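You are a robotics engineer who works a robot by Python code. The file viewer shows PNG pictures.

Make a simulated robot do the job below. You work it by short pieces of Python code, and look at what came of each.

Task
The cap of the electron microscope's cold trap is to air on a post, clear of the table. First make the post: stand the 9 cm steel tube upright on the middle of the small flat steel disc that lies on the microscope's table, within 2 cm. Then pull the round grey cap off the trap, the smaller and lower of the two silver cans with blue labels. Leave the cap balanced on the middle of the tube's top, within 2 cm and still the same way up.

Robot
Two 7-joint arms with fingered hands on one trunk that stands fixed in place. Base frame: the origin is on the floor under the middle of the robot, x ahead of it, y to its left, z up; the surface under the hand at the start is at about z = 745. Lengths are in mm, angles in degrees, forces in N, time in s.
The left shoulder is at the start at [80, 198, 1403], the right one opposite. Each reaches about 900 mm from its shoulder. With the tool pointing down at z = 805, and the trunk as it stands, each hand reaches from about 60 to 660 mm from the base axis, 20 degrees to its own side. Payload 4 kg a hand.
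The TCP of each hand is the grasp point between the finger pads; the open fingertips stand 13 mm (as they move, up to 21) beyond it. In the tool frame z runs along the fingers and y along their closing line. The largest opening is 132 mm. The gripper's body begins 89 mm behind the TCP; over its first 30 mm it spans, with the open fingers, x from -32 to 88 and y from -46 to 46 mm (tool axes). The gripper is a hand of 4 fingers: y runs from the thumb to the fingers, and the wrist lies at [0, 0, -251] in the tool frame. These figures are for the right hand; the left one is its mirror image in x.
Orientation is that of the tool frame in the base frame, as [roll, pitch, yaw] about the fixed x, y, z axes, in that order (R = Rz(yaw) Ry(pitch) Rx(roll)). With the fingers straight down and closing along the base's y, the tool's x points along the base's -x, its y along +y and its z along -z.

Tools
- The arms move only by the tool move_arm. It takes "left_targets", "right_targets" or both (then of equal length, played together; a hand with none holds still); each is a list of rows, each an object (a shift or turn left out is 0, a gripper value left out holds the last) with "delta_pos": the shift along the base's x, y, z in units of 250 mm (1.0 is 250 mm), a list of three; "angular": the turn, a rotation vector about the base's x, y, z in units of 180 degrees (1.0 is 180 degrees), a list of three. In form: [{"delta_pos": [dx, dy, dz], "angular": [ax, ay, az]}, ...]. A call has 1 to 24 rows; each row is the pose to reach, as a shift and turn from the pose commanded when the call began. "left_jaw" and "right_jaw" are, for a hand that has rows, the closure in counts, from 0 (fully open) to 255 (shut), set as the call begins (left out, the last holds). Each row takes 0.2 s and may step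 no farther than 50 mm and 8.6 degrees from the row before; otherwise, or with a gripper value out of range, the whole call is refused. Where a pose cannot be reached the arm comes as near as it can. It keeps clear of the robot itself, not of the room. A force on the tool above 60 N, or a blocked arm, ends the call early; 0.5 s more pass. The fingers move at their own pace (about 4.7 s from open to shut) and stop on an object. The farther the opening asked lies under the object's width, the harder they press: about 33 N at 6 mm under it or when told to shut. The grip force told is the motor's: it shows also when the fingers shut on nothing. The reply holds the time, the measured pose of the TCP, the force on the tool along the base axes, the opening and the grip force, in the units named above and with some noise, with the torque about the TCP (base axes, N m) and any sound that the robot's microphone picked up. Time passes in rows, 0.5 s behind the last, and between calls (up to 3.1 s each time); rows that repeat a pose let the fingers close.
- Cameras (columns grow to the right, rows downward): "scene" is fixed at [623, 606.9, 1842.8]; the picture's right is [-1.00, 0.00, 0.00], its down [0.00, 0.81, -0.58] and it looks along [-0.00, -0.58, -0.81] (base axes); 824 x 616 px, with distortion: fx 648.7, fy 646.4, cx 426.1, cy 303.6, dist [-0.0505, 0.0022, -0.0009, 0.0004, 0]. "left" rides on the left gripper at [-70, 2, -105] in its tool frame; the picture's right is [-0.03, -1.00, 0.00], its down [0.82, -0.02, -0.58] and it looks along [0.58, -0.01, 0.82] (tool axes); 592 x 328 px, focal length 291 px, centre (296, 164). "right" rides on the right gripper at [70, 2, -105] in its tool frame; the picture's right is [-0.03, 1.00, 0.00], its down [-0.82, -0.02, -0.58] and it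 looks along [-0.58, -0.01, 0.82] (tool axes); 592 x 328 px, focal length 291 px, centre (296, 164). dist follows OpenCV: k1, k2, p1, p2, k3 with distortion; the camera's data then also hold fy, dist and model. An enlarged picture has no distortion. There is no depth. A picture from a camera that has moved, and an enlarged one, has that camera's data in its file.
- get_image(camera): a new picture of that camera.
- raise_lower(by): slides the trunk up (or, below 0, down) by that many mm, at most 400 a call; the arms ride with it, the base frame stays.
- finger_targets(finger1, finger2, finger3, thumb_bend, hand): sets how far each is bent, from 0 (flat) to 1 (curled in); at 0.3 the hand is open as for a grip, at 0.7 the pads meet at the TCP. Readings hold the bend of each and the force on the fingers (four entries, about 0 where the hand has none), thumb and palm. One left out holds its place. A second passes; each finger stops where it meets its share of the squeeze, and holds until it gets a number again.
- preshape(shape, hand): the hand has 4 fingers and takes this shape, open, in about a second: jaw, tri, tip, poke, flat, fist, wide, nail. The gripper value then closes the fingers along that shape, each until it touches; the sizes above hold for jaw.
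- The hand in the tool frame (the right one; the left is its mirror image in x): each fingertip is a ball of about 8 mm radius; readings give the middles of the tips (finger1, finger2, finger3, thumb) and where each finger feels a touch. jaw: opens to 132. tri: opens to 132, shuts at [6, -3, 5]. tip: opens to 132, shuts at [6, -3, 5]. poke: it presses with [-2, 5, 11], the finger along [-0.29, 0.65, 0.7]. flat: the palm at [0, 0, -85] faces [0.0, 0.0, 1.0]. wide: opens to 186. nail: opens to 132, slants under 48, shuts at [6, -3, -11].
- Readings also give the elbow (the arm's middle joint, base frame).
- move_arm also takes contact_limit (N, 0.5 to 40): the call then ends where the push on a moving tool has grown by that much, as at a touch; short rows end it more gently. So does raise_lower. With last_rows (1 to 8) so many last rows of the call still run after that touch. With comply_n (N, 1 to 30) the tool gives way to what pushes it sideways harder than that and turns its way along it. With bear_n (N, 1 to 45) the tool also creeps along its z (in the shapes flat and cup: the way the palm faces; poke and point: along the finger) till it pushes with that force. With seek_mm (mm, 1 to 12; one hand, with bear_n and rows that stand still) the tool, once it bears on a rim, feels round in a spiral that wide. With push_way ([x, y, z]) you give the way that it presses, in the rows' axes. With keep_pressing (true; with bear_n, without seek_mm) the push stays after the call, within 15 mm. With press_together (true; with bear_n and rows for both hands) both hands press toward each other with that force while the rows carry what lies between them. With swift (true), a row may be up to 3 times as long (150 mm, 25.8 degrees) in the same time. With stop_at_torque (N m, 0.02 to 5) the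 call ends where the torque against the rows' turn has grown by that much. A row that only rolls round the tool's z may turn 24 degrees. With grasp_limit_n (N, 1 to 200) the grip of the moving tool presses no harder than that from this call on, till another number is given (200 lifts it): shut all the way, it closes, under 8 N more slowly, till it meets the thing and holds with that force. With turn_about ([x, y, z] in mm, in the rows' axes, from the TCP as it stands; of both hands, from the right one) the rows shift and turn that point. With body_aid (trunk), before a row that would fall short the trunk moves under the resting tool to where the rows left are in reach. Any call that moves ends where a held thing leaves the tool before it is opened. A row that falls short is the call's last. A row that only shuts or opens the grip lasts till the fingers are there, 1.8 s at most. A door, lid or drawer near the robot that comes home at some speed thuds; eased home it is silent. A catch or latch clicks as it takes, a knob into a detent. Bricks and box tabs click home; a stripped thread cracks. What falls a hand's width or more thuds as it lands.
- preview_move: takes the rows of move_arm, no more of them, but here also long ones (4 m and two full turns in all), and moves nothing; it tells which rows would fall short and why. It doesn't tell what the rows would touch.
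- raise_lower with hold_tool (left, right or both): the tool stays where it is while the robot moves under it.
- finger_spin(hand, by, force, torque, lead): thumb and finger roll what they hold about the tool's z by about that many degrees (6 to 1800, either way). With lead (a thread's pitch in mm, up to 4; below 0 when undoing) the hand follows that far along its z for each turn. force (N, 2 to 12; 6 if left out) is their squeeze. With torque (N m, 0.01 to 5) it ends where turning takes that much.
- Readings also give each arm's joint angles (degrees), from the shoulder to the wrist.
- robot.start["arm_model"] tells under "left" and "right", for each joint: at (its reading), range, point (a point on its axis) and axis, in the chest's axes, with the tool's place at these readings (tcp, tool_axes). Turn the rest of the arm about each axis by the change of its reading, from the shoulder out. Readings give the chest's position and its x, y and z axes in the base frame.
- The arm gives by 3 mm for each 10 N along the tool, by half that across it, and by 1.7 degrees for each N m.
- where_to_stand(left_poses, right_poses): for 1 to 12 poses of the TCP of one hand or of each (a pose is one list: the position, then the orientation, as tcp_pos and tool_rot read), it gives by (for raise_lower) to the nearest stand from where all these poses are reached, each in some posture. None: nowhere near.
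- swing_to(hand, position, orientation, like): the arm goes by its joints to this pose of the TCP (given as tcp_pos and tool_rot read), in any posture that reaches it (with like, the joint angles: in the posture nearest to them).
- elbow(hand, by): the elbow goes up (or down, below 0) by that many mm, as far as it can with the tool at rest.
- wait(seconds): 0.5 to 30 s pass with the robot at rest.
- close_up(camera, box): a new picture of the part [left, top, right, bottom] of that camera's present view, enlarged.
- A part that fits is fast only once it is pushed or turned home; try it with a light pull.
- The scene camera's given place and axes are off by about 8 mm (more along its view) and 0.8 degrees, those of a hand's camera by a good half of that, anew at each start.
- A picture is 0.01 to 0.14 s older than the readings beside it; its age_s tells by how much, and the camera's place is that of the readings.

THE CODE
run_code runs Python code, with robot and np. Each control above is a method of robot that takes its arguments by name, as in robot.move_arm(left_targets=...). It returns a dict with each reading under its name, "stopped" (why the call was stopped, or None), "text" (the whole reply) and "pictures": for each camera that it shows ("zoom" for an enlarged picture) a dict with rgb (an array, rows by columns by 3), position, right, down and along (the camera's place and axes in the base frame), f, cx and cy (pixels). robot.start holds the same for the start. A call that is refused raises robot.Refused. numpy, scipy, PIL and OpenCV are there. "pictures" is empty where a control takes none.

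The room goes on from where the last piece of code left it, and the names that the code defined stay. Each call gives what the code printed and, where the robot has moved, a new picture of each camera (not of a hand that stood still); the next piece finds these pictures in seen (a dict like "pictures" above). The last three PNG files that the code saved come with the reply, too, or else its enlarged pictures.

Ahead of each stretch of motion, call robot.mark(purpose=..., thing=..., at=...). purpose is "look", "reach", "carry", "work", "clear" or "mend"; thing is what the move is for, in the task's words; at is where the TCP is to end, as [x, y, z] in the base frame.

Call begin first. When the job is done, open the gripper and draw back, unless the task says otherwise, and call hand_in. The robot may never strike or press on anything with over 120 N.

Request:
begin()

```text
The code runs in /workdir/runs/start0.
clock: 0.0
left_tcp_pos: [681.7, 197.4, 1196.7]
left_tool_rot: [180.0, 0.0, -180.0]
left_force: [-0.4, -0.2, -0.1]
left_wrist_torque: [0.03, 0.02, 0.0]
left_finger_gap: 131.9
left_grip_force: 0.0
left_shape: jaw
left_bend: [0.3, 0.3, 0.3, 0.3]
left_finger forces: [0.0, 0.1, 0.0, 0.0, 0.0, 0.0]
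left_fingertips: [[-17.6, 74.1, 5.0], [17.9, 73.3, 4.7], [17.9, -74.3, 5.7], [-17.6, -73.7, 4.2]]
left_joint angles: [0.0, 55.9, 36.5, 23.1, 114.1, 154.8, -155.9]
left_elbow: [385.9, 197.1, 1352.1]
right_tcp_pos: [615.7, -249.3, 1244.0]
right_tool_rot: [179.9, 0.1, 179.9]
right_force: [0.8, -0.2, 0.6]
right_wrist_torque: [0.02, -0.03, 0.0]
right_finger_gap: 131.9
right_grip_force: 0.0
right_shape: jaw
right_bend: [0.3, 0.3, 0.3, 0.3]
right_finger forces: [0.0, 0.0, 0.0, 0.0, 0.0, 0.0]
right_fingertips: [[17.8, 73.6, 5.5], [-18.3, 73.3, 5.0], [-17.7, -73.6, 4.3], [17.9, -73.4, 4.2]]
right_joint angles: [5.5, 41.3, 75.5, 1.7, 105.6, 164.1, 10.1]
right_elbow: [321.1, -217.0, 1382.1]
trunk travel left (down, up): [-812.0, 28.0]
chest position: [4.9, -0.7, 1403.0]
chest axes: [[1.0, 0.0, -0.0038], [0.0, 1.0, 0.0002], [0.0038, -0.0002, 1.0]]
at 0 s; pictures: scene, right, left
```

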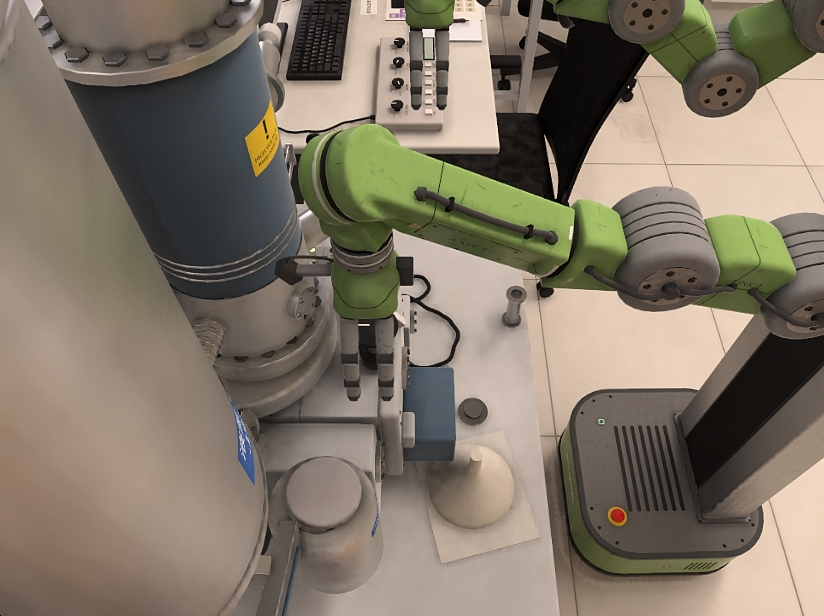

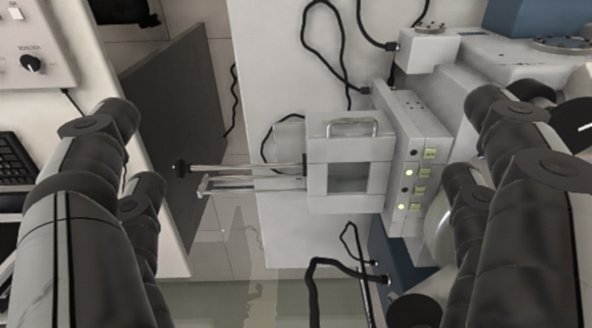

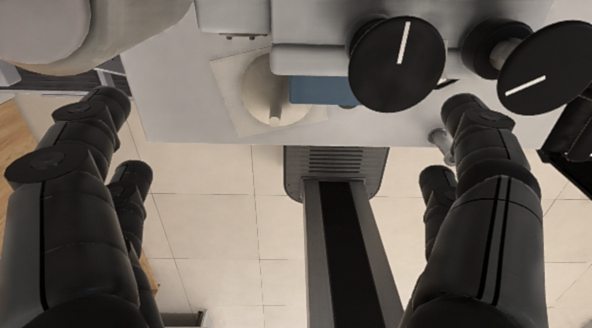

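```python
from PIL import Image
import json
S=robot.start
print(S.keys())
for k,v in S['pictures'].items():
    print(k,{a:(b if a!='rgb' else b.shape) for a,b in v.items()})
print(json.dumps(S['arm_model'],default=str))
def save(r,name,cam='zoom'):
    p=r['pictures'][cam]; Image.fromarray(p['rgb']).save(name); return p
z1=save(robot.close_up(camera='scene',box=[440,270,580,440]),'a.png')
z2=save(robot.close_up(camera='scene',box=[240,420,440,616]),'b.png')
z3=save(robot.close_up(camera='scene',box=[380,250,600,580]),'c.png')
print({a:(b if a!='rgb' else b.shape) for a,b in z1.items()})
```

```text
dict_keys(['stopped', 'text', 'clock', 'left_tcp_pos', 'left_tool_rot', 'left_force', 'left_wrist_torque', 'left_finger_gap', 'left_grip_force', 'left_shape', 'left_bend', 'left_finger forces', 'left_fingertips', 'left_joint angles', 'left_elbow', 'right_tcp_pos', 'right_tool_rot', 'right_force', 'right_wrist_torque', 'right_finger_gap', 'right_grip_force', 'right_shape', 'right_bend', 'right_finger forces', 'right_fingertips', 'right_joint angles', 'right_elbow', 'trunk travel left (down, up)', 'chest position', 'chest axes', 'pictures', 'arm_model'])
scene {'position': array([ 623. ,  606.9, 1842.8]), 'right': array([-1.e+00,  4.e-04,  0.e+00]), 'down': array([ 3.000e-04,  8.146e-01, -5.800e-01]), 'along': array([-2.000e-04, -5.800e-01, -8.146e-01]), 'f': 648.7, 'cx': 426.1, 'cy': 303.6, 'fy': 646.4, 'dist': array([-0.0505,  0.0022, -0.0009,  0.0004,  0.    ]), 'model': 'radial', 'age_s': 0.1, 'rgb': (616, 824, 3)}
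right {'position': array([ 545. , -246.8, 1348.7]), 'right': array([0.0269, 0.9997, 0.    ]), 'down': array([ 0.8149, -0.022 ,  0.579 ]), 'along': array([ 0.5789, -0.0156, -0.8153]), 'f': 291.2, 'cx': 296.0, 'cy': 164.0, 'age_s': 0.031, 'rgb': (328, 592, 3)}
left {'position': array([ 751.1,  199.4, 1302.1]), 'right': array([ 2.490e-02, -9.997e-01, -2.000e-04]), 'down': array([-0.8145, -0.0204,  0.5798]), 'along': array([-0.5796, -0.0143, -0.8148]), 'f': 291.2, 'cx': 296.0, 'cy': 164.0, 'age_s': 0.027, 'rgb': (328, 592, 3)}
{"left": {"at": [0.0, 55.91, 36.53, 23.11, 114.07, 154.83, -155.92], "range": [[-107.0, 107.0], [-66.0, 124.0], [-26.0, 95.0], [2.0, 147.0], [-164.0, 164.0], [-164.0, 164.0], [-172.0, 172.0]], "point": [[74.3, 197.8, 100.4], [74.7, 197.7, 0.4], [214.1, 197.7, -93.2], [380.2, 197.7, -49.4], [483.8, 197.7, -39.4], [670.7, 197.7, 50.7], [671.1, 197.7, -19.3]], "axis": [[-0.0038, 0.0002, 1.0], [-0.0001, -1.0, 0.0002], [-0.0001, -1.0, 0.0002], [-0.0001, -1.0, 0.0002], [-0.9006, 0.0, -0.4346], [-0.7941, 0.3533, 0.4946], [-0.0069, 0.0004, 1.0]], "slides": [false, false, false, false, false, false, false], "tcp": [672.4, 197.6, -200.6], "tool_axes": [[-1.0, -0.0002, -0.0069], [-0.0002, 1.0, -0.0004], [0.0069, -0.0004, -1.0]]}, "right": {"at": [5.48, 41.26, 75.49, 1.68, 105.59, 164.13, 10.1], "range": [[-107.0, 107.0], [-66.0, 124.0], [-26.0, 95.0], [2.0, 147.0], [-164.0, 164.0], [-164.0, 164.0], [-172.0, 172.0]], "point": [[74.3, -197.3, 100.5], [74.7, -197.3, 0.5], [185.4, -207.9, -125.4], [318.1, -220.7, -17.1], [420.6, -230.5, -1.9], [601.9, -247.9, 97.5], [602.5, -247.9, 27.5]], "axis": [[0.0038, -0.0002, -1.0], [-0.0955, -0.9954, -0.0002], [-0.0955, -0.9954, -0.0002], [-0.0955, -0.9954, -0.0002], [0.8736, -0.0839, 0.4793], [0.8571, 0.1517, -0.4922], [0.0094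, -0.0004, -1.0]], "slides": [false, false, false, false, false, false, false], "tcp": [604.2, -248.0, -153.8], "tool_axes": [[-1.0, 0.0, -0.0094], [0.0, 1.0, -0.0004], [0.0094, -0.0004, -1.0]]}}
{'position': array([ 623. ,  606.9, 1842.8]), 'right': array([-1.e+00,  4.e-04,  0.e+00]), 'down': array([ 3.000e-04,  8.146e-01, -5.800e-01]), 'along': array([-2.000e-04, -5.800e-01, -8.146e-01]), 'f': 2319.7, 'cx': 110.5, 'cy': 120.7, 'age_s': 0.1, 'rgb': (613, 824, 3)}
at 0 s; pictures: a.png, b.png, c.png
```

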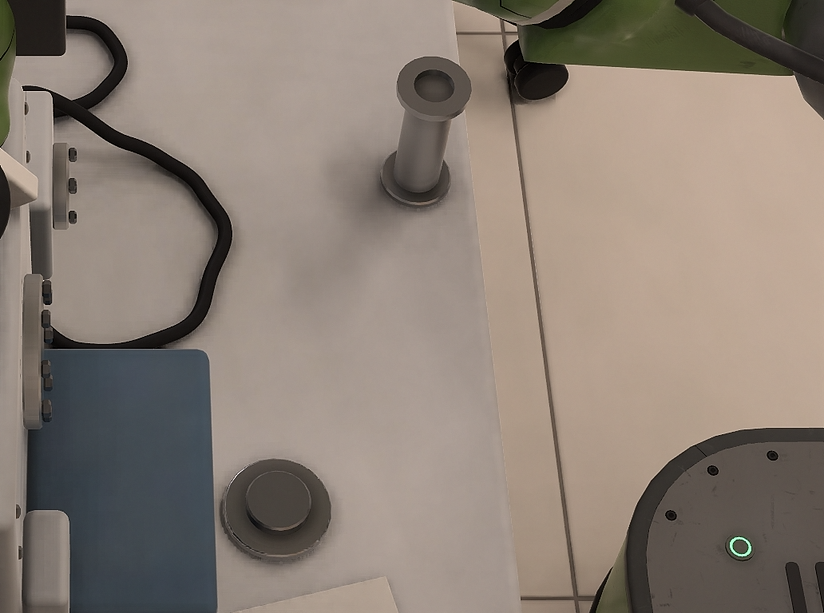

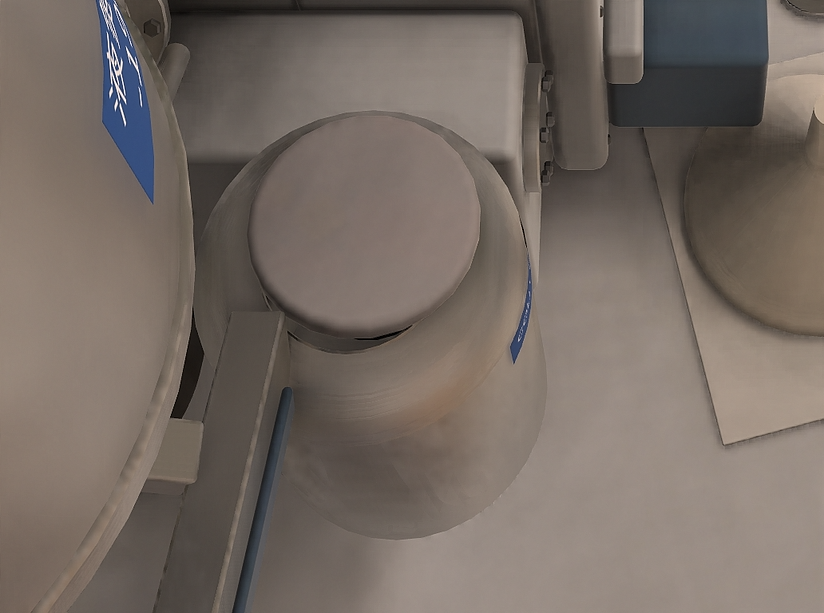

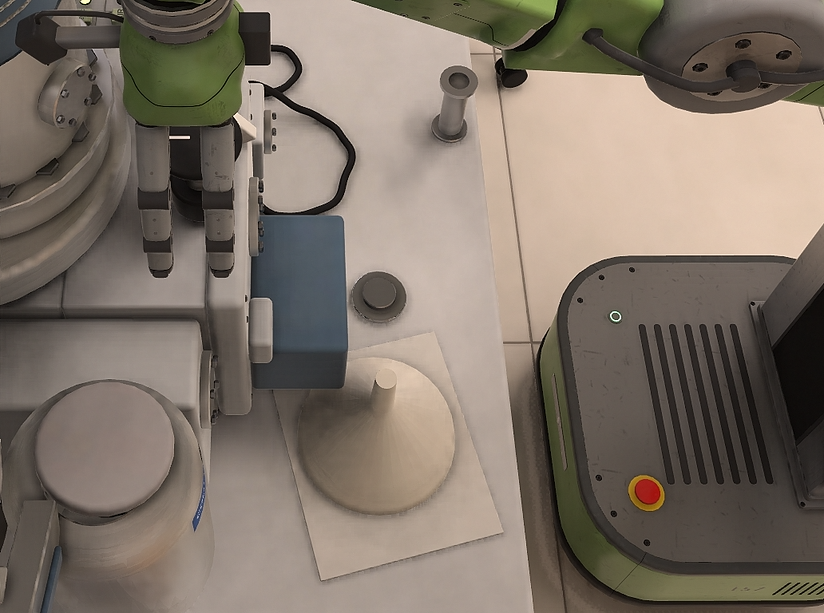

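```python
zt=save(robot.close_up(camera='scene',box=[474,277,554,337]),'a.png')
zd=save(robot.close_up(camera='scene',box=[433,381,513,441]),'b.png')
zl=save(robot.close_up(camera='left',box=[320,60,500,180]),'c.png')
for z in (zt,zd,zl): print({a:(b if a!='rgb' else b.shape) for a,b in z.items()})
```

```text
{'position': array([ 623. ,  606.9, 1842.8]), 'right': array([-1.e+00,  4.e-04,  0.e+00]), 'down': array([ 3.000e-04,  8.146e-01, -5.800e-01]), 'along': array([-2.000e-04, -5.800e-01, -8.146e-01]), 'f': 6590.2, 'cx': -482.7, 'cy': 271.7, 'age_s': 0.1, 'rgb': (613, 824, 3)}
{'position': array([ 623. ,  606.9, 1842.8]), 'right': array([-1.e+00,  4.e-04,  0.e+00]), 'down': array([ 3.000e-04,  8.146e-01, -5.800e-01]), 'along': array([-2.000e-04, -5.800e-01, -8.146e-01]), 'f': 6562.3, 'cx': -64.3, 'cy': -786.8, 'age_s': 0.1, 'rgb': (613, 824, 3)}
{'position': array([ 751.1,  199.4, 1302.1]), 'right': array([ 2.490e-02, -9.997e-01, -2.000e-04]), 'down': array([-0.8145, -0.0204,  0.5798]), 'along': array([-0.5796, -0.0143, -0.8148]), 'f': 795.8, 'cx': -15.6, 'cy': 284.3, 'age_s': 0.027, 'rgb': (328, 592, 3)}
at 0 s; pictures: a.png, b.png, c.png
```

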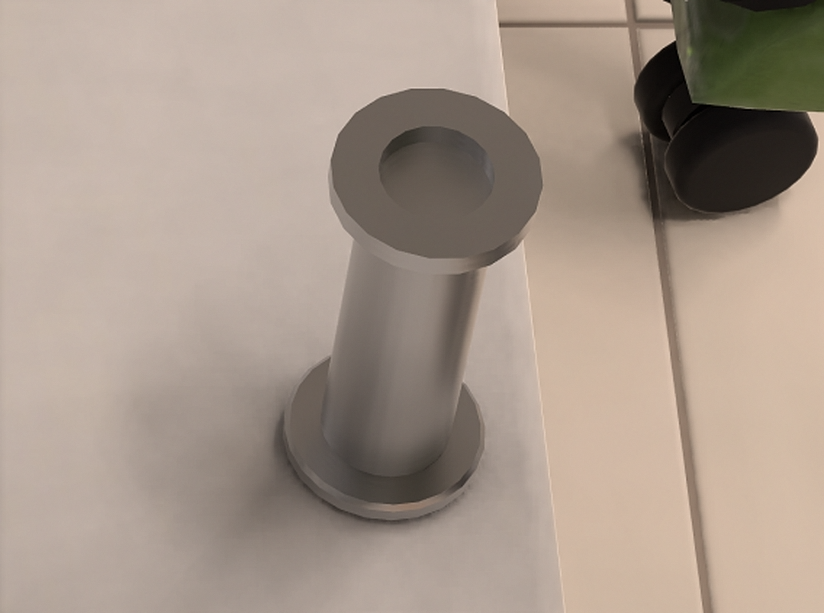

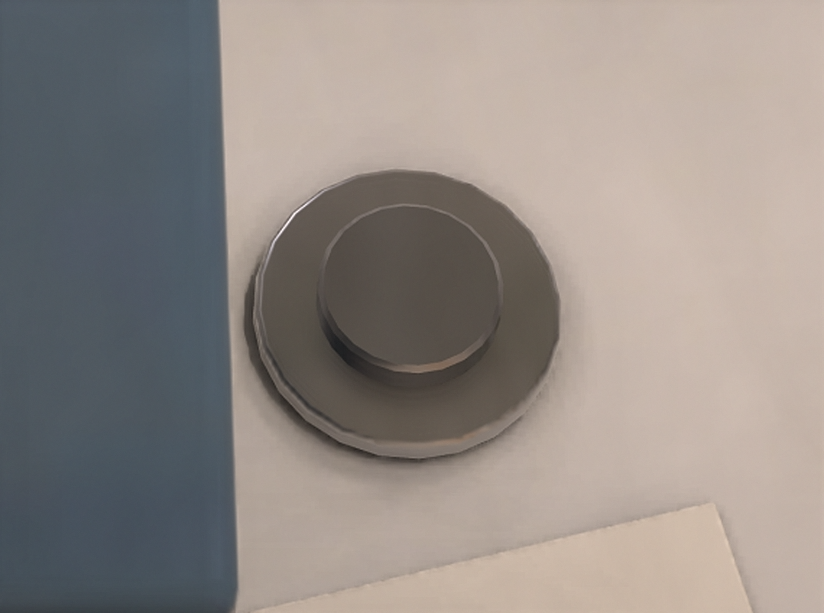

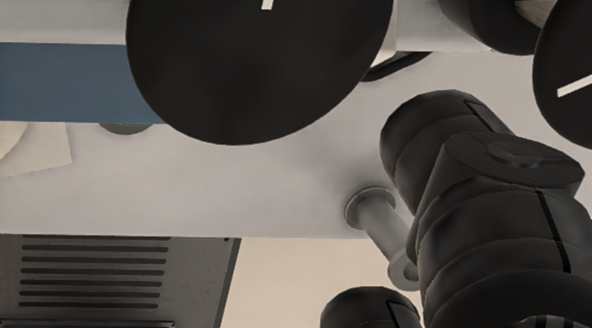

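```python
import cv2
from scipy.spatial.transform import Rotation as Rot
from scipy.optimize import least_squares
np.set_printoptions(precision=1,suppress=True)
def ray(p,u,v):
    if 'dist' in p:
        K=np.array([[p['f'],0,p['cx']],[0,p['fy'],p['cy']],[0,0,1]])
        x,y=cv2.undistortPoints(np.array([[[u,v]]],float),K,np.array(p['dist']))[0,0]
    else: x=(u-p['cx'])/p['f']; y=(v-p['cy'])/p['f']
    d=np.array(p['along'])+x*np.array(p['right'])+y*np.array(p['down'])
    return np.array(p['position'],float),d/np.linalg.norm(d)
def atz(p,u,v,z):
    o,d=ray(p,u,v); return o+d*(z-o[2])/d[2]
def tri(*obs):
    A=np.zeros((3,3));b=np.zeros(3);R=[]
    for p,u,v in obs:
        o,d=ray(p,u,v);M=np.eye(3)-np.outer(d,d);A+=M;b+=M@o;R.append((o,M))
    X=np.linalg.solve(A,b); return X,[round(float(np.linalg.norm(M@(X-o))),1) for o,M in R]
def proj(p,X):
    X=np.atleast_2d(X)-p['position']
    z=X@p['along'];x=X@p['right']/z;y=X@p['down']/z
    if 'dist' in p:
        k1,k2,p1,p2,k3=p['dist'];r2=x*x+y*y;s=1+k1*r2+k2*r2*r2
        x,y=x*s+2*p1*x*y+p2*(r2+2*x*x),y*s+p1*(r2+2*y*y)+2*p2*x*y
    return np.c_[p['cx']+p['f']*x,p['cy']+p.get('fy',p['f'])*y]
sc=S['pictures']['scene'];l0=S['pictures']['left'];r0=S['pictures']['right']
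print('tube base',tri((zt,384,425),(zl,370,210)))
print('tube top',tri((zt,436,174),(zl,413,270)))
for z in (745,750,760):
    print(z,'tube base',atz(zt,384,425,z+5),'top',atz(zt,436,174,z+90),'dia',np.linalg.norm(atz(zt,330,174,z+90)-atz(zt,542,174,z+90)),'body',np.linalg.norm(atz(zt,321,425,z+5)-atz(zt,452,425,z+5)))
    print('disc',atz(zd,409,307,z+5),np.linalg.norm(atz(zd,256,307,z+5)-atz(zd,562,307,z+5)),atz(zd,411,286,z+12),np.linalg.norm(atz(zd,320,286,z+12)-atz(zd,502,286,z+12)))
zc=save(robot.close_up(camera='scene',box=[264,445,384,545]),'a.png')
zlc=save(robot.close_up(camera='left',box=[0,0,200,110]),'b.png')
zl2=save(robot.close_up(camera='left',box=[190,20,400,150]),'c.png')
```

```text
tube base (array([ 456.8, -101.4,  787.2]), [5.8, 5.8])
tube top (array([ 455.2, -102.1,  865. ]), [7.5, 7.5])
745 tube base [ 449.2 -133.4  750. ] top [ 448.4 -133.3  835. ] dia 40.22312590239519 body 26.232211833878786
disc [536.3  74.2 750. ] 55.91870077387214 [536.3  73.4 757. ] 33.11323759797991
750 tube base [ 450. -130.  755.] top [ 449.3 -129.7  840. ] dia 40.02356683361961 body 26.112188902720867
disc [536.7  76.7 755. ] 55.66285020298141 [536.7  75.9 762. ] 32.96075446297359
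760 tube base [ 451.6 -123.3  765. ] top [ 451.  -122.3  850. ] dia 39.62444869606856 body 25.87214304040503
disc [537.5  81.5 765. ] 55.151149061199966 [537.5  80.8 772. ] 32.655788192960955
at 0 s; pictures: a.png, b.png, c.png
```

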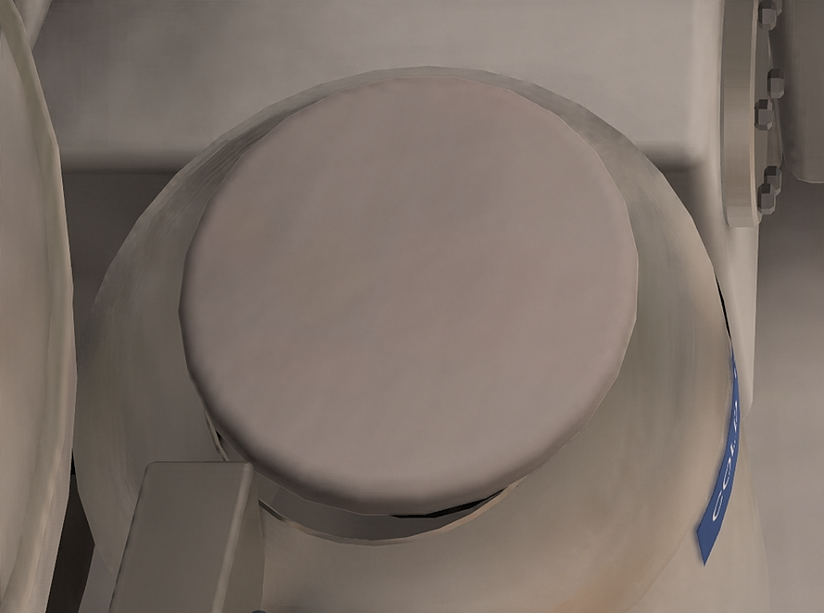

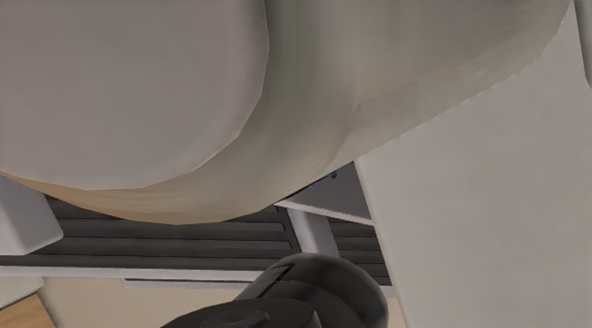

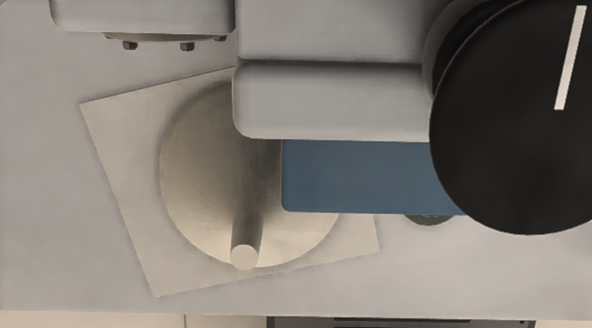

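```python
def Rm(rpy): return Rot.from_euler('xyz',rpy,degrees=True).as_matrix()
def tips(r,h): return np.array(r[h+'_tcp_pos'])+np.array(r[h+'_fingertips'])@Rm(r[h+'_tool_rot']).T
def draw(p,P,name,rad=None):
    im=p['rgb'].copy()
    for X in np.atleast_2d(P):
        u,v=proj(p,X)[0]
        cv2.drawMarker(im,(int(round(u)),int(round(v))),(255,0,0),cv2.MARKER_CROSS,8,1)
        if rad: cv2.circle(im,(int(round(u)),int(round(v))),int(round(rad*p['f']/((X-p['position'])@p['along']))),(0,255,255),1)
    Image.fromarray(im).save(name)
zfl=robot.close_up(camera='scene',box=[300,310,440,415])['pictures']['zoom']
zfr=robot.close_up(camera='scene',box=[360,20,500,125])['pictures']['zoom']
draw(zfl,tips(S,'left'),'a.png',8);draw(zfr,tips(S,'right'),'b.png',8)
print(tips(S,'left'),proj(zfl,tips(S,'left')));print(tips(S,'right'),proj(zfr,tips(S,'right')))
for n,a,b in [('paper',(321,580),(80,103)),('paper',(503,532),(158,297)),('paper',(436,332),(380,249)),('funnel',(385,379),(244,257)),('blue',(347,352),(282,211))]:
    print(n,tri((z3,*a),(zl2,*b)))
```

```text
[[ 699.3  271.5 1191.7]
 [ 663.8  270.7 1192. ]
 [ 663.8  123.1 1191. ]
 [ 699.3  123.7 1192.5]] [[ 342.2  504.3]
 [ 526.4  499.8]
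 [ 548.7 -111.7]
 [ 383.5 -113.6]]
[[ 598.  -175.7 1238.6]
 [ 634.1 -176.  1239.2]
 [ 633.3 -322.9 1239.6]
 [ 597.7 -322.7 1239.6]] [[486.1 516. ]
 [344.8 513.3]
 [351.3 175.2]
 [479.2 175.6]]
paper (array([597.5, 351.4, 770.8]), [1.9, 1.9])
paper (array([436.9, 310.3, 767.1]), [1.1, 1.1])
paper (array([486.2, 126.2, 773.6]), [2.6, 2.6])
funnel (array([547.3, 226.7, 907.8]), [0.4, 0.4])
blue (array([578.4, 204.2, 910.7]), [0.6, 0.6])
at 0 s; pictures: a.png, b.png
```

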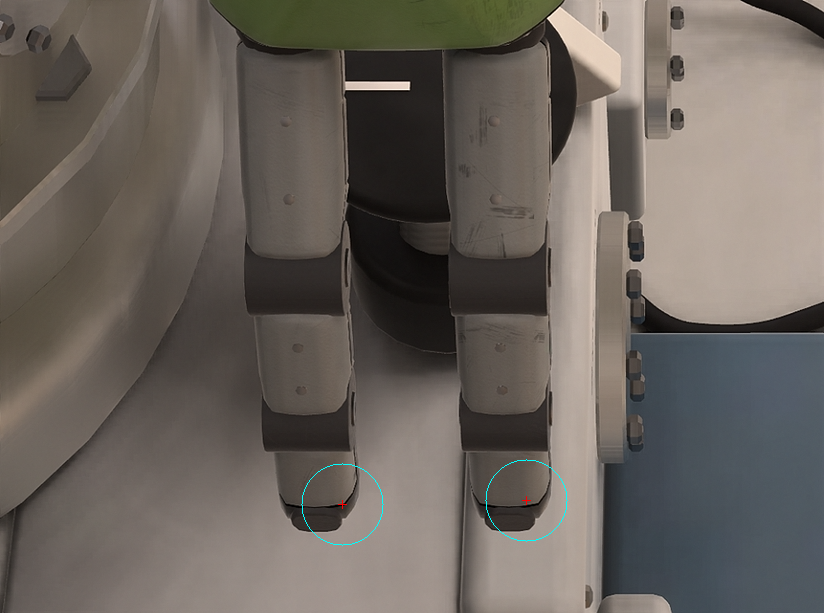

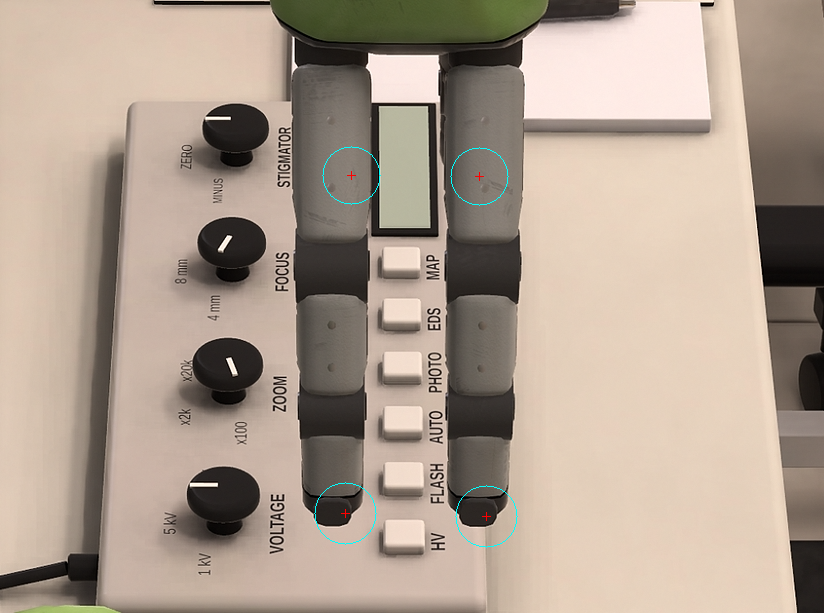

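```python
def adj(p,x):
    q=dict(p);R=Rot.from_rotvec(np.radians(x[3:6])).as_matrix()
    q['position']=p['position']+x[:3]
    for k in('right','down','along'): q[k]=R@p[k]
    return q
tl=np.array([[699.5,271.2,1191.8],[663.7,271.2,1191.8]]);tr=np.array([[597.9,-175.7,1239],[633.8,-175.7,1239]])
pairs=[((z3,321,580),(zl2,80,103),0.5),((z3,503,532),(zl2,158,297),0.5),((z3,436,332),(zl2,380,249),0.5),((z3,385,379),(zl2,244,257),None),((z3,347,352),(zl2,282,211),None),((zt,384,425),(zl,370,210),5),((zt,436,174),(zl,413,270),90)]
capS=[(179,312),(191,240),(228,173),(284,120),(353,87),(426,76),(497,86),(561,120),(610,175),(637,245),(636,318),(606,392)]
capL=[(266,0),(269,44),(262,95),(238,138),(196,170),(143,187),(82,190),(20,177)]
def res(x):
    a,b,zt0,c=x[:6],x[6:12],x[12],x[13:17]
    r=list(a[:3]/6)+list(a[3:]/.5)+list(b[:3]/3)+list(b[3:]/.3)+[(zt0-745)/4]
    r+=list(((proj(adj(zfl,a),tl)-[[318,490],[510,490]])/[4,8]).ravel())
    r+=list(((proj(adj(zfr,a),tr)-[[477,494],[333,494]])/[3,6]).ravel())
    for A,B,h in pairs:
        o1,d1=ray(adj(A[0],a),*A[1:]);o2,d2=ray(adj(B[0],b),*B[1:])
        n=np.cross(d1,d2);r.append((o1-o2)@n/np.linalg.norm(n)/1.5)
        if h is not None:
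            X,_=tri((adj(A[0],a),*A[1:]),(adj(B[0],b),*B[1:]));r.append((X[2]-zt0-h)/6)
    for p,pts in((adj(zc,a),capS),(adj(zlc,b),capL)):
        for u,v in pts: r.append((np.linalg.norm(atz(p,u,v,c[2])[:2]-c[:2])-c[3])/1.5)
    return np.array(r)
x0=np.r_[np.zeros(12),745,730,410,1130,43]
s=least_squares(res,x0);print(np.round(s.x,2).tolist(),s.cost);print(s.fun)
A=s.x[:6];B=s.x[6:12]
for P,Q,h in pairs: print(tri((adj(P[0],A),*P[1:]),(adj(Q[0],B),*Q[1:])))
z=s.x[12]
print('tube',atz(adj(zt,A),436,174,z+90),'disc',atz(adj(zd,A),409,307,z+5))
```

```text
[0.5, -4.0, -0.4, 0.44, 0.39, 0.05, 2.88, -2.4, 2.99, -0.42, -0.17, 0.19, 745.02, 736.58, 358.56, 1113.02, 43.82] 11.829668388751095
[ 0.1 -0.7 -0.1  0.9  0.8  0.1  1.  -0.8  1.  -1.4 -0.6  0.6  0.   0.7
 -0.1 -0.7 -0.  -0.6 -0.2  0.4 -0.4 -0.  -0.1  1.7 -0.5 -1.1 -0.9 -0.1
 -0.4  0.4  0.6 -1.6  1.  -0.4 -0.   0.1  0.1 -0.1 -0.3 -0.1 -0.1 -0.
  0.2  0.  -0.5  1.   0.6  0.2 -0.5 -1.  -0.8  0.3  1.4]
(array([591.8, 351.2, 745.1]), [0.0, 0.0])
(array([425.9, 308.1, 742.3]), [1.3, 1.3])
(array([474.3, 115.1, 739.9]), [0.8, 0.8])
(array([539.8, 222.4, 886.9]), [0.0, 0.0])
(array([571.5, 198.7, 887.4]), [0.3, 0.3])
(array([ 444.1, -123.9,  753.5]), [0.3, 0.3])
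(array([ 444.7, -120.4,  840.9]), [1.2, 1.2])
tube [ 443.5 -126.1  835. ] disc [530.1  80.5 750. ]
at 0 s; pictures: none, as the robot has not moved
```

```python
cmd={h:[np.array(S[h+'_tcp_pos'],float),Rm([180,0,180])] for h in('left','right')}
from scipy.spatial.transform import Slerp
from scipy.interpolate import PchipInterpolator
def rows_from(h,poses):
    p0,R0=cmd[h]
    return [{'delta_pos':((np.array(p)-p0)/250).tolist(),'angular':(Rot.from_matrix(R@R0.T).as_rotvec()/np.pi).tolist()} for p,R in poses]
def path(h,way,n,ease=True):
    P=[cmd[h][0]]+[np.array(w[0],float) for w in way];Rs=[cmd[h][1]]
    for w in way: Rs.append(w[1] if w[1] is not None else Rs[-1])
    d=[0]+[max(np.linalg.norm(P[i+1]-P[i])/50,np.degrees(Rot.from_matrix(Rs[i+1]@Rs[i].T).magnitude())/8.6,1e-3) for i in range(len(P)-1)]
    s=np.cumsum(d);s/=s[-1]
    f=PchipInterpolator(s,np.array(P));sl=Slerp(s,Rot.from_matrix(Rs))
    w=np.ones(n)
    if ease and n>=4:
        k=min(3,n//3+0 if n>=6 else 1)
        for i in range(k): w[i]=w[-1-i]=(i+1)/(k+1)
    t=np.clip(np.cumsum(w)/w.sum(),0,1)
    return [(f(x),sl(x).as_matrix()) for x in t]
def show(r,h):
    print('stopped:',r['stopped'],'t',r['clock'])
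    for k in('tcp_pos','tool_rot','force','wrist_torque','finger_gap','grip_force','bend','finger forces','fingertips','joint angles','elbow'): print(' ',k,r.get(h+'_'+k))
    for k in r:
        if k not in S and k!='pictures': print('  +',k,r[k])
def go(h,poses,jaw=None,**kw):
    a={h+'_targets':rows_from(h,poses)}
    if jaw is not None:a[h+'_jaw']=int(jaw)
    r=robot.move_arm(**a,**kw)
    if r['stopped']: cmd[h]=[np.array(r[h+'_tcp_pos'],float),Rm(r[h+'_tool_rot'])]
    else: cmd[h]=[np.array(poses[-1][0],float),poses[-1][1]]
    show(r,h);return r
def jaw(gap): return int(round(255*(1-gap/132)))
D=Rm([180,0,180])
print(robot.preview_move(right_targets=rows_from('right',[([444,-126,900],D),([444,-126,814],D),([444,-126,850],D),([528,80,850],D),([528,80,826],D),([528,80,900],D)]))['text'])
# blue box
a=adj(z2,A);o,d=ray(a,760,126);print('box bottom',o+d*(199-o[1])/d[1], 'top',atz(a,767,62,887),atz(adj(z1,A),209,350,887))
```

```text
every row is in reach
right fingertips at the last pose, as now bent (base frame): [[506.0, 155.0, 896.0], [542.0, 155.0, 896.0], [542.0, 7.0, 896.0], [506.0, 7.0, 896.0]]
box bottom [571.4 199.  805.1] top [571.1 196.4 887. ] [570.9  65.2 887. ]
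at 0 s; pictures: scene
```

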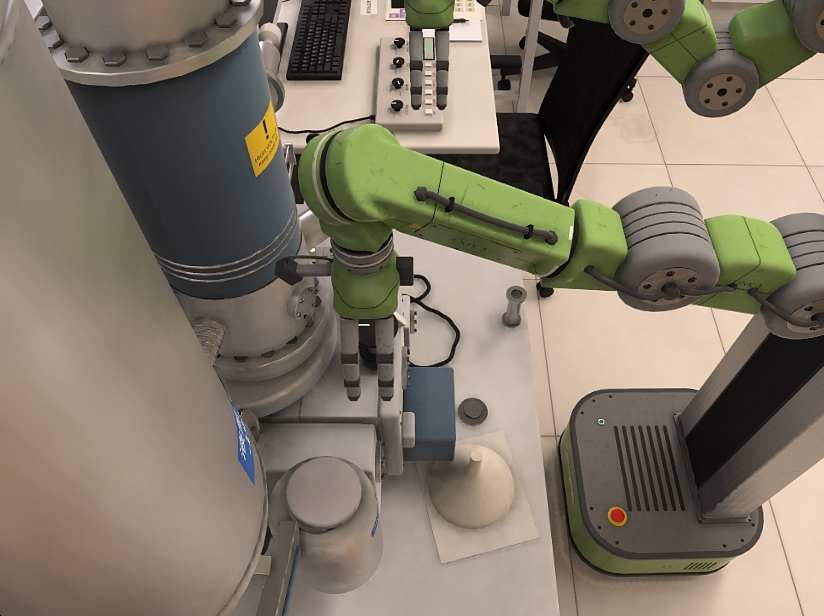

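```python
robot.mark(purpose='reach',thing='9 cm steel tube',at=[444,-126,814])
r=go('right',path('right',[([470,-145,1010],D),([444,-126,885],D)],13),jaw=jaw(70))
```

```text
stopped: None t 3.9
  tcp_pos [441.9, -124.2, 885.0]
  tool_rot [179.9, 0.0, 179.9]
  force [-0.9, -0.1, 0.2]
  wrist_torque [0.03, 0.0, -0.02]
  finger_gap 69.4
  grip_force 0.0
  bend [0.49, 0.49, 0.49, 0.49]
  finger forces [0.0, 0.1, 0.0, 0.0, 0.0, 0.0]
  fingertips [[17.5, 43.4, 5.0], [-18.0, 43.0, 4.5], [-17.0, -42.6, 4.5], [18.0, -42.7, 5.5]]
  joint angles [-11.6, -21.2, 52.9, 68.2, 136.7, 124.0, 58.3]
  elbow [137.6, -186.9, 1121.1]
  + right joints allow a turn about the tool's z of [120.0, -240.0]
at 4 s; pictures: scene, right
```

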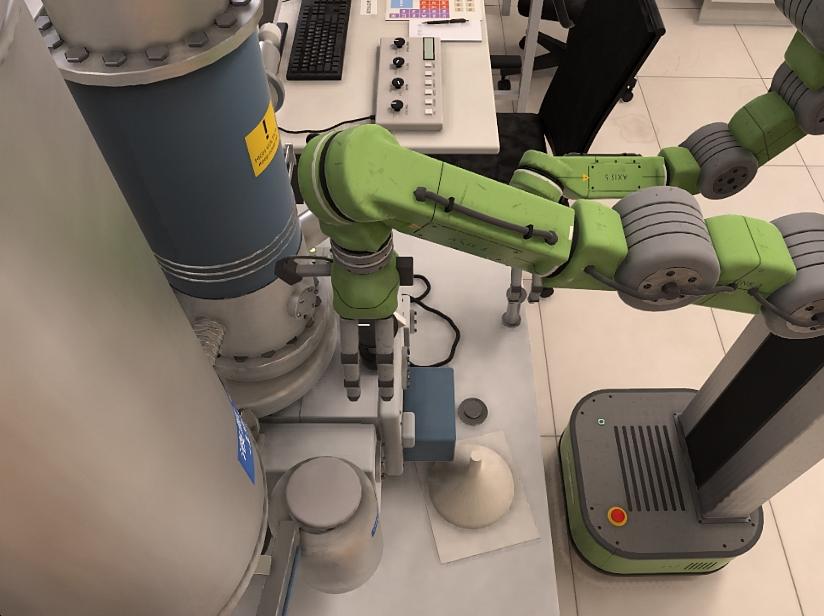

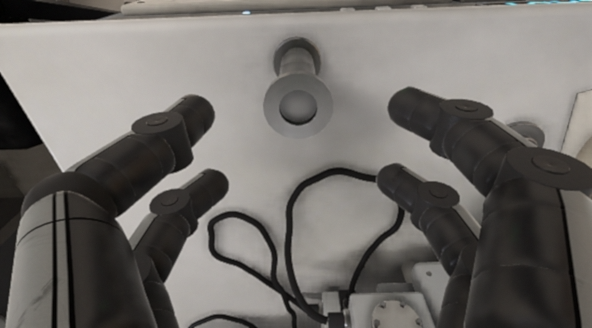

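```python
print(r['text'])
r1=seen['right'];rr1=r
q=robot.close_up(camera='right',box=[200,30,400,145]);zr1=save(q,'a.png');print(q.get('right_tcp_pos'))
zr1d=save(robot.close_up(camera='right',box=[472,85,592,160]),'b.png')
zs1=robot.close_up(camera='scene',box=[470,255,580,337])['pictures']['zoom'];draw(zs1,tips(r,'right'),'c.png',8)
print({a:(b if a!='rgb' else b.shape) for a,b in zr1.items()})
print(proj(r1,tips(r,'right')))
```

```text
clock: 3.9
left_tcp_pos: [681.8, 197.6, 1196.8]
left_tool_rot: [180.0, -0.1, -180.0]
left_force: [0.6, -0.3, -0.1]
left_wrist_torque: [-0.02, 0.01, 0.0]
left_finger_gap: 131.9
left_grip_force: 0.0
left_shape: jaw
left_bend: [0.3, 0.3, 0.3, 0.3]
left_finger forces: [0.0, 0.1, 0.1, 0.0, 0.0, 0.0]
left_fingertips: [[-17.6, 74.1, 5.0], [17.9, 73.3, 4.7], [17.9, -74.3, 5.7], [-17.6, -73.7, 4.2]]
left_joint angles: [0.0, 56.7, 35.7, 23.0, 114.2, 154.6, -155.7]
left_elbow: [387.8, 196.6, 1352.0]
right_tcp_pos: [441.9, -124.2, 885.0]
right_tool_rot: [179.9, 0.0, 179.9]
right_force: [-0.9, -0.1, 0.2]
right_wrist_torque: [0.03, 0.0, -0.02]
right_finger_gap: 69.4
right_grip_force: 0.0
right_shape: jaw
right_bend: [0.49, 0.49, 0.49, 0.49]
right_finger forces: [0.0, 0.1, 0.0, 0.0, 0.0, 0.0]
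right_fingertips: [[17.5, 43.4, 5.0], [-18.0, 43.0, 4.5], [-17.0, -42.6, 4.5], [18.0, -42.7, 5.5]]
right_joint angles: [-11.6, -21.2, 52.9, 68.2, 136.7, 124.0, 58.3]
right_elbow: [137.6, -186.9, 1121.1]
right joints allow a turn about the tool's z of: [120.0, -240.0]
trunk travel left (down, up): [-812.0, 28.0]
chest position: [3.6, -0.6, 1401.2]
chest axes: [[1.0, 0.0, -0.0029], [0.0, 1.0, -0.0002], [0.0029, 0.0002, 1.0]]
None
{'position': array([ 372.9, -121.5,  990.2]), 'right': array([ 0.,  1., -0.]), 'down': array([ 0.8, -0. ,  0.6]), 'along': array([ 0.6, -0. , -0.8]), 'f': 830.5, 'cx': 284.6, 'cy': 382.2, 'age_s': 0.03, 'rgb': (328, 592, 3)}
[[398.8 109.3]
 [384.8 178.4]
 [206.2 179.9]
 [189.5 112.1]]
at 4 s; pictures: a.png, b.png, c.png
```

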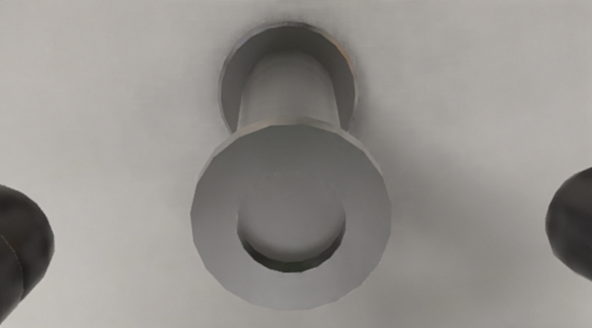

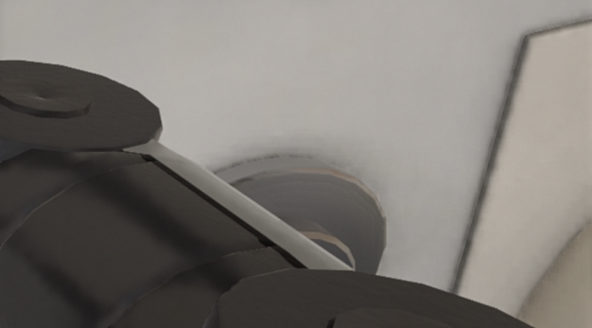

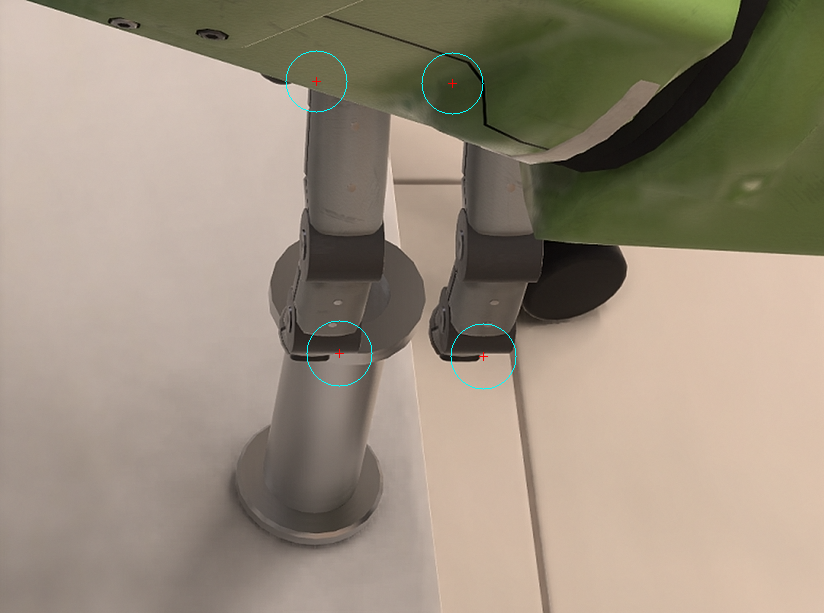

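```python
def fitc(p,pts,z):
    P=np.array([atz(p,u,v,z)[:2] for u,v in pts])
    s=least_squares(lambda c:np.linalg.norm(P-c[:2],axis=1)-c[2],np.r_[P.mean(0),20]);return s.x,round(float(np.abs(s.fun).max()),2)
top=[(191,215),(194,246),(211,277),(240,300),(277,310),(313,308),(348,295),(376,268),(390,234),(390,205),(378,173),(200,180),(272,126),(310,126)]
bot=[(219,88),(226,60),(245,36),(285,23),(326,35),(350,62),(357,92),(353,115),(224,118)]
for z in(830,835,840,845): print(z,fitc(zr1,top,z),fitc(zr1,bot,z-87))
print(tri((adj(zt,A),436,174),(zr1,291,213)))
print('paper',tri((adj(z3,A),436,332),(zr1d,527,35)),atz(zr1d,527,35,745))
print('disc',fitc(zr1d,[(225,175),(260,163),(300,162),(340,172),(370,193),(386,225),(384,255)],747))
print(proj(adj(zs1,A),tips(r,'right')))
```

```text
830 (array([ 446.1, -122.1,   20.9]), 0.27) (array([ 445. , -122.4,   20.2]), 0.29)
835 (array([ 443.8, -122.1,   20.2]), 0.26) (array([ 443.5, -122.4,   19.8]), 0.28)
840 (array([ 441.5, -122.1,   19.6]), 0.25) (array([ 442. , -122.4,   19.4]), 0.27)
845 (array([ 439.2, -122.1,   18.9]), 0.25) (array([ 440.6, -122.4,   19. ]), 0.27)
(array([ 442.4, -123.2,  836.6]), [2.1, 2.1])
paper (array([474.7, 118.8, 749.4]), [0.5, 0.5]) [476.1 123.3 745. ]
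disc (array([535. ,  85.5,  32.4]), 0.48)
[[461.6 334.5]
 [316.9 331.2]
 [295.9  58. ]
 [432.4  61. ]]
at 4 s; pictures: none, as the robot has not moved
```

```python
robot.mark(purpose='reach',thing='9 cm steel tube',at=[443.3,-122.6,818])
cmd['right'][0]=np.array([442.6,-123.7,885.0])
r=go('right',path('right',[([443.3,-122.6,818],D)],5),jaw=jaw(50))
zr2=save(robot.close_up(camera='right',box=[146,60,446,240]),'a.png')
```

```text
stopped: None t 5.3
  tcp_pos [441.7, -123.0, 818.3]
  tool_rot [179.9, 0.0, 179.9]
  force [-0.2, 0.5, -1.0]
  wrist_torque [0.02, 0.0, 0.01]
  finger_gap 49.2
  grip_force 0.1
  bend [0.55, 0.55, 0.55, 0.55]
  finger forces [0.1, 0.0, 0.1, 0.0, 0.0, 0.0]
  fingertips [[18.4, 33.0, 4.6], [-18.0, 34.0, 4.7], [-18.4, -32.8, 5.3], [18.1, -33.3, 4.9]]
  joint angles [-11.7, -15.7, 41.6, 64.6, 144.4, 110.1, 66.1]
  elbow [137.3, -181.7, 1103.9]
  + right joints allow a turn about the tool's z of [110.0, -240.0]
at 5 s; pictures: scene, right, a.png
```

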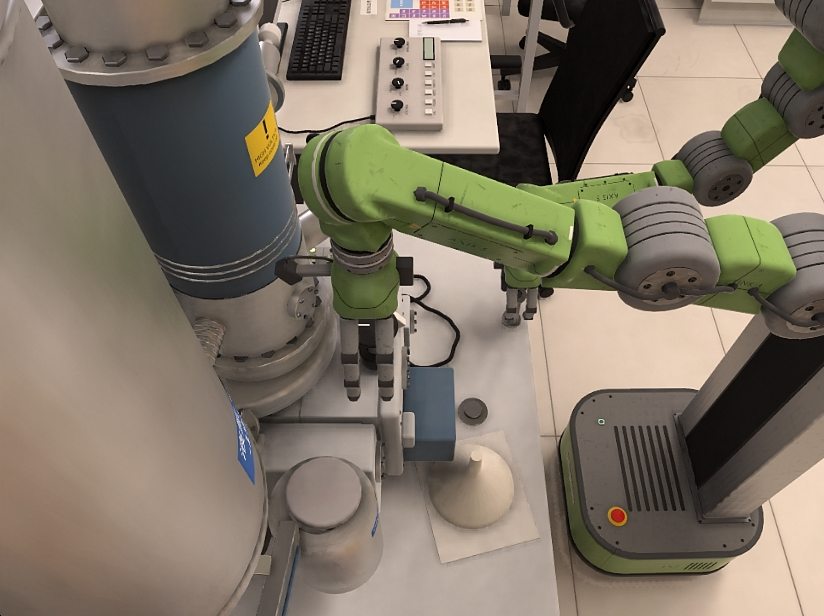

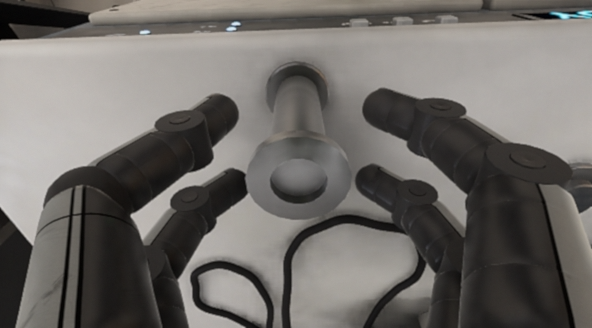

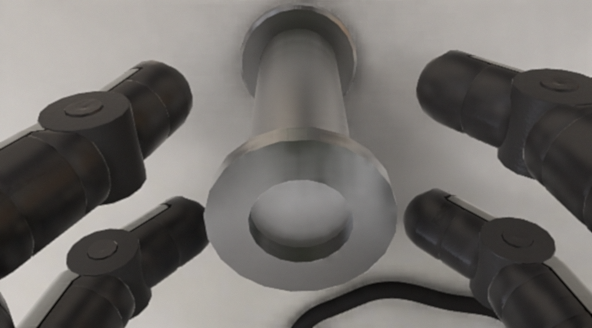

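```python
print(proj(zr2,tips(r,'right')), zr2['position'])
top2=[(205,225),(213,258),(243,283),(285,291),(330,289),(370,269),(392,240),(396,208),(378,172),(345,147),(300,141),(255,150),(220,182)]
for z in (834,836,838): print(z,fitc(zr2,top2,z))
print(np.array([atz(zr2,u,v,813.3) for u,v in[(447,88),(429,217),(187,222),(164,92)]]))
```

```text
[[441.7  88.7]
 [426.7 217.1]
 [173.5 221.6]
 [145.5  95.9]] [ 372.8 -121.3  923.1]
834 (array([ 445.2, -122.2,   20.9]), 1.01)
836 (array([ 443.6, -122.2,   20.4]), 0.98)
838 (array([ 442. , -122.1,   19.9]), 0.96)
[[ 423.5  -88.7  813.3]
 [ 460.1  -88.3  813.3]
 [ 460.  -152.2  813.3]
 [ 422.7 -152.   813.3]]
at 5 s; pictures: none, as the robot has not moved
```

```python
p=cmd['right'][0]+[1.3,-0.7,0]
r=go('right',[(p,D)]*9,jaw=255,grasp_limit_n=12)
zr3=save(robot.close_up(camera='right',box=[146,50,446,230]),'a.png')
```

```text
stopped: None t 7.6
  tcp_pos [441.4, -124.2, 818.4]
  tool_rot [179.9, 0.1, 179.9]
  force [0.6, 0.3, -0.7]
  wrist_torque [0.01, -0.02, -0.04]
  finger_gap 0.0
  grip_force 11.7
  bend [0.7, 0.69, 0.7, 0.7]
  finger forces [1.3, 1.3, 1.0, 0.0, 1.6, 0.0]
  fingertips [[18.6, 7.3, 5.8], [-17.7, 10.3, 5.8], [-18.1, -6.8, 5.3], [19.0, -7.8, 4.9]]
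  joint angles [-11.5, -15.7, 41.7, 64.6, 144.4, 110.0, 66.0]
  elbow [140.9, -186.6, 1106.0]
  + left_mean force [0.17, 0.01, 0.02]
  + right_mean force [-0.18, -0.02, 0.19]
  + right_touch [[14.5, 3.5, 4.5], [-12.1, 6.7, 5.4], [-12.1, -3.8, 4.9], [15.1, -8.7, -6.9]]
  + right joints allow a turn about the tool's z of [110.0, -240.0]
at 8 s; pictures: scene, right, a.png
```

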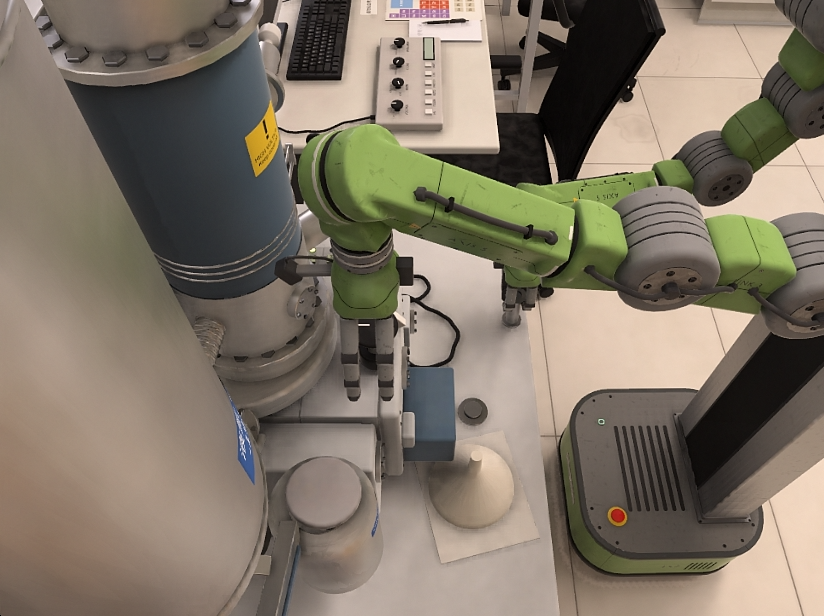

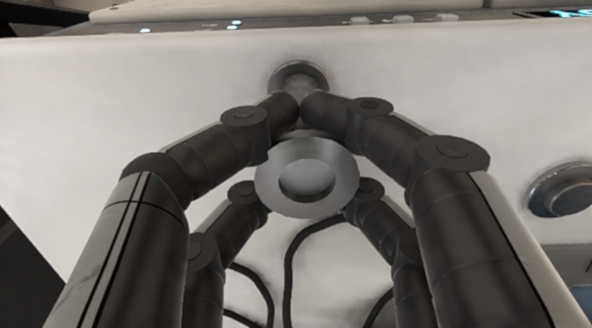

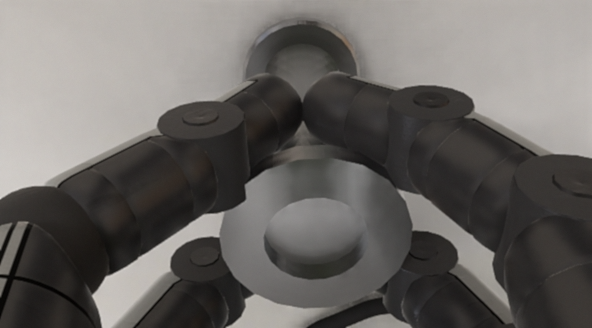

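```python
rg=r
zr3d=save(robot.close_up(camera='right',box=[452,150,592,228]),'a.png')
zr3b=save(robot.close_up(camera='right',box=[412,228,592,328]),'b.png')
zs3=save(robot.close_up(camera='scene',box=[474,277,554,337]),'c.png')
```

```text
at 8 s; pictures: a.png, b.png, c.png
```

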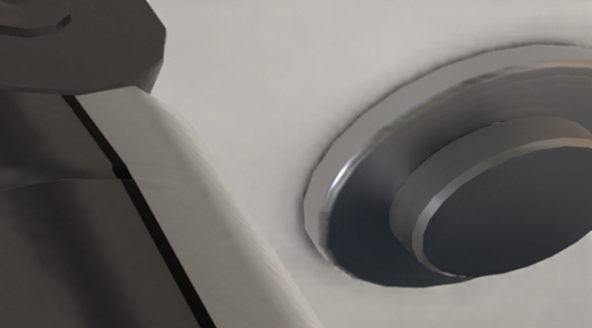

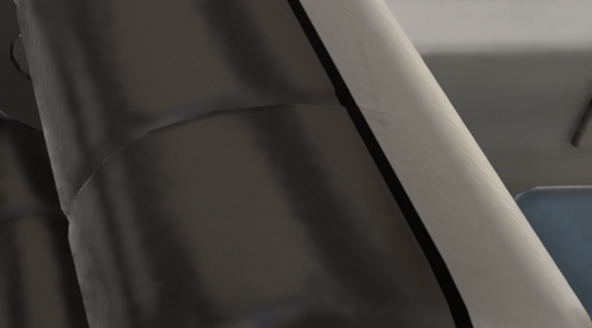

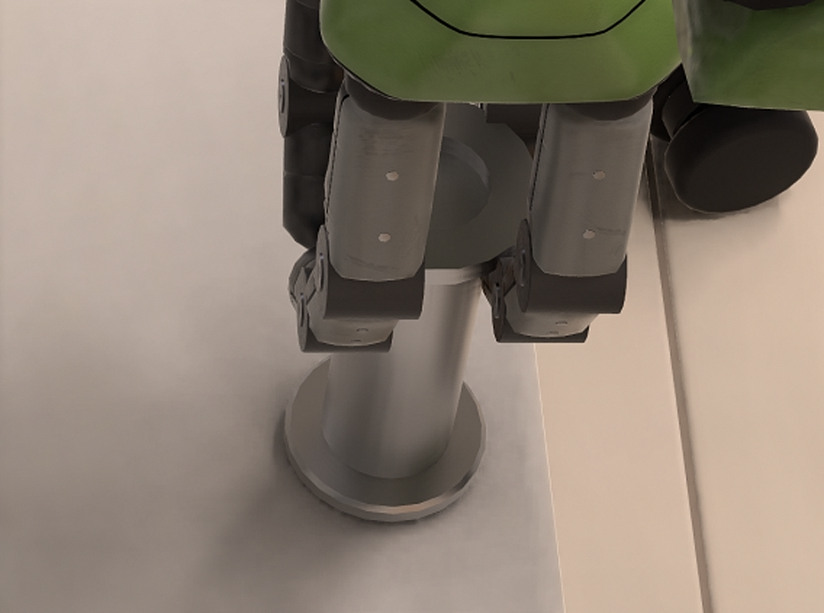

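```python
boss=[(423,245),(432,218),(455,192),(488,168),(525,153),(565,147),(590,150),(430,263),(455,276),(490,276),(530,265),(565,249),(590,232)]
base=[(304,205),(312,175),(340,137),(385,102),(440,72),(495,52),(545,44),(585,47),(308,235)]
for z in (755,757,759,761): print(z,fitc(zr3d,boss,z))
for z in (744,746,748): print(z,fitc(zr3d,base,z))
print(atz(zr3b,560,186,805))
print(atz(adj(zd,A),411,286,758), atz(adj(zt,A),436,174,836))
```

```text
755 (array([533.1,  92.7,  16.3]), 0.31)
757 (array([531.2,  90.2,  16.1]), 0.31)
759 (array([529.3,  87.6,  15.9]), 0.3)
761 (array([527.4,  85.1,  15.7]), 0.3)
744 (array([531.1,  90.2,  29. ]), 0.33)
746 (array([529.3,  87.9,  28.7]), 0.33)
748 (array([527.6,  85.5,  28.3]), 0.33)
[567.   77.1 805. ]
[530.2  80.1 758. ] [ 443.6 -125.4  836. ]
at 8 s; pictures: none, as the robot has not moved
```

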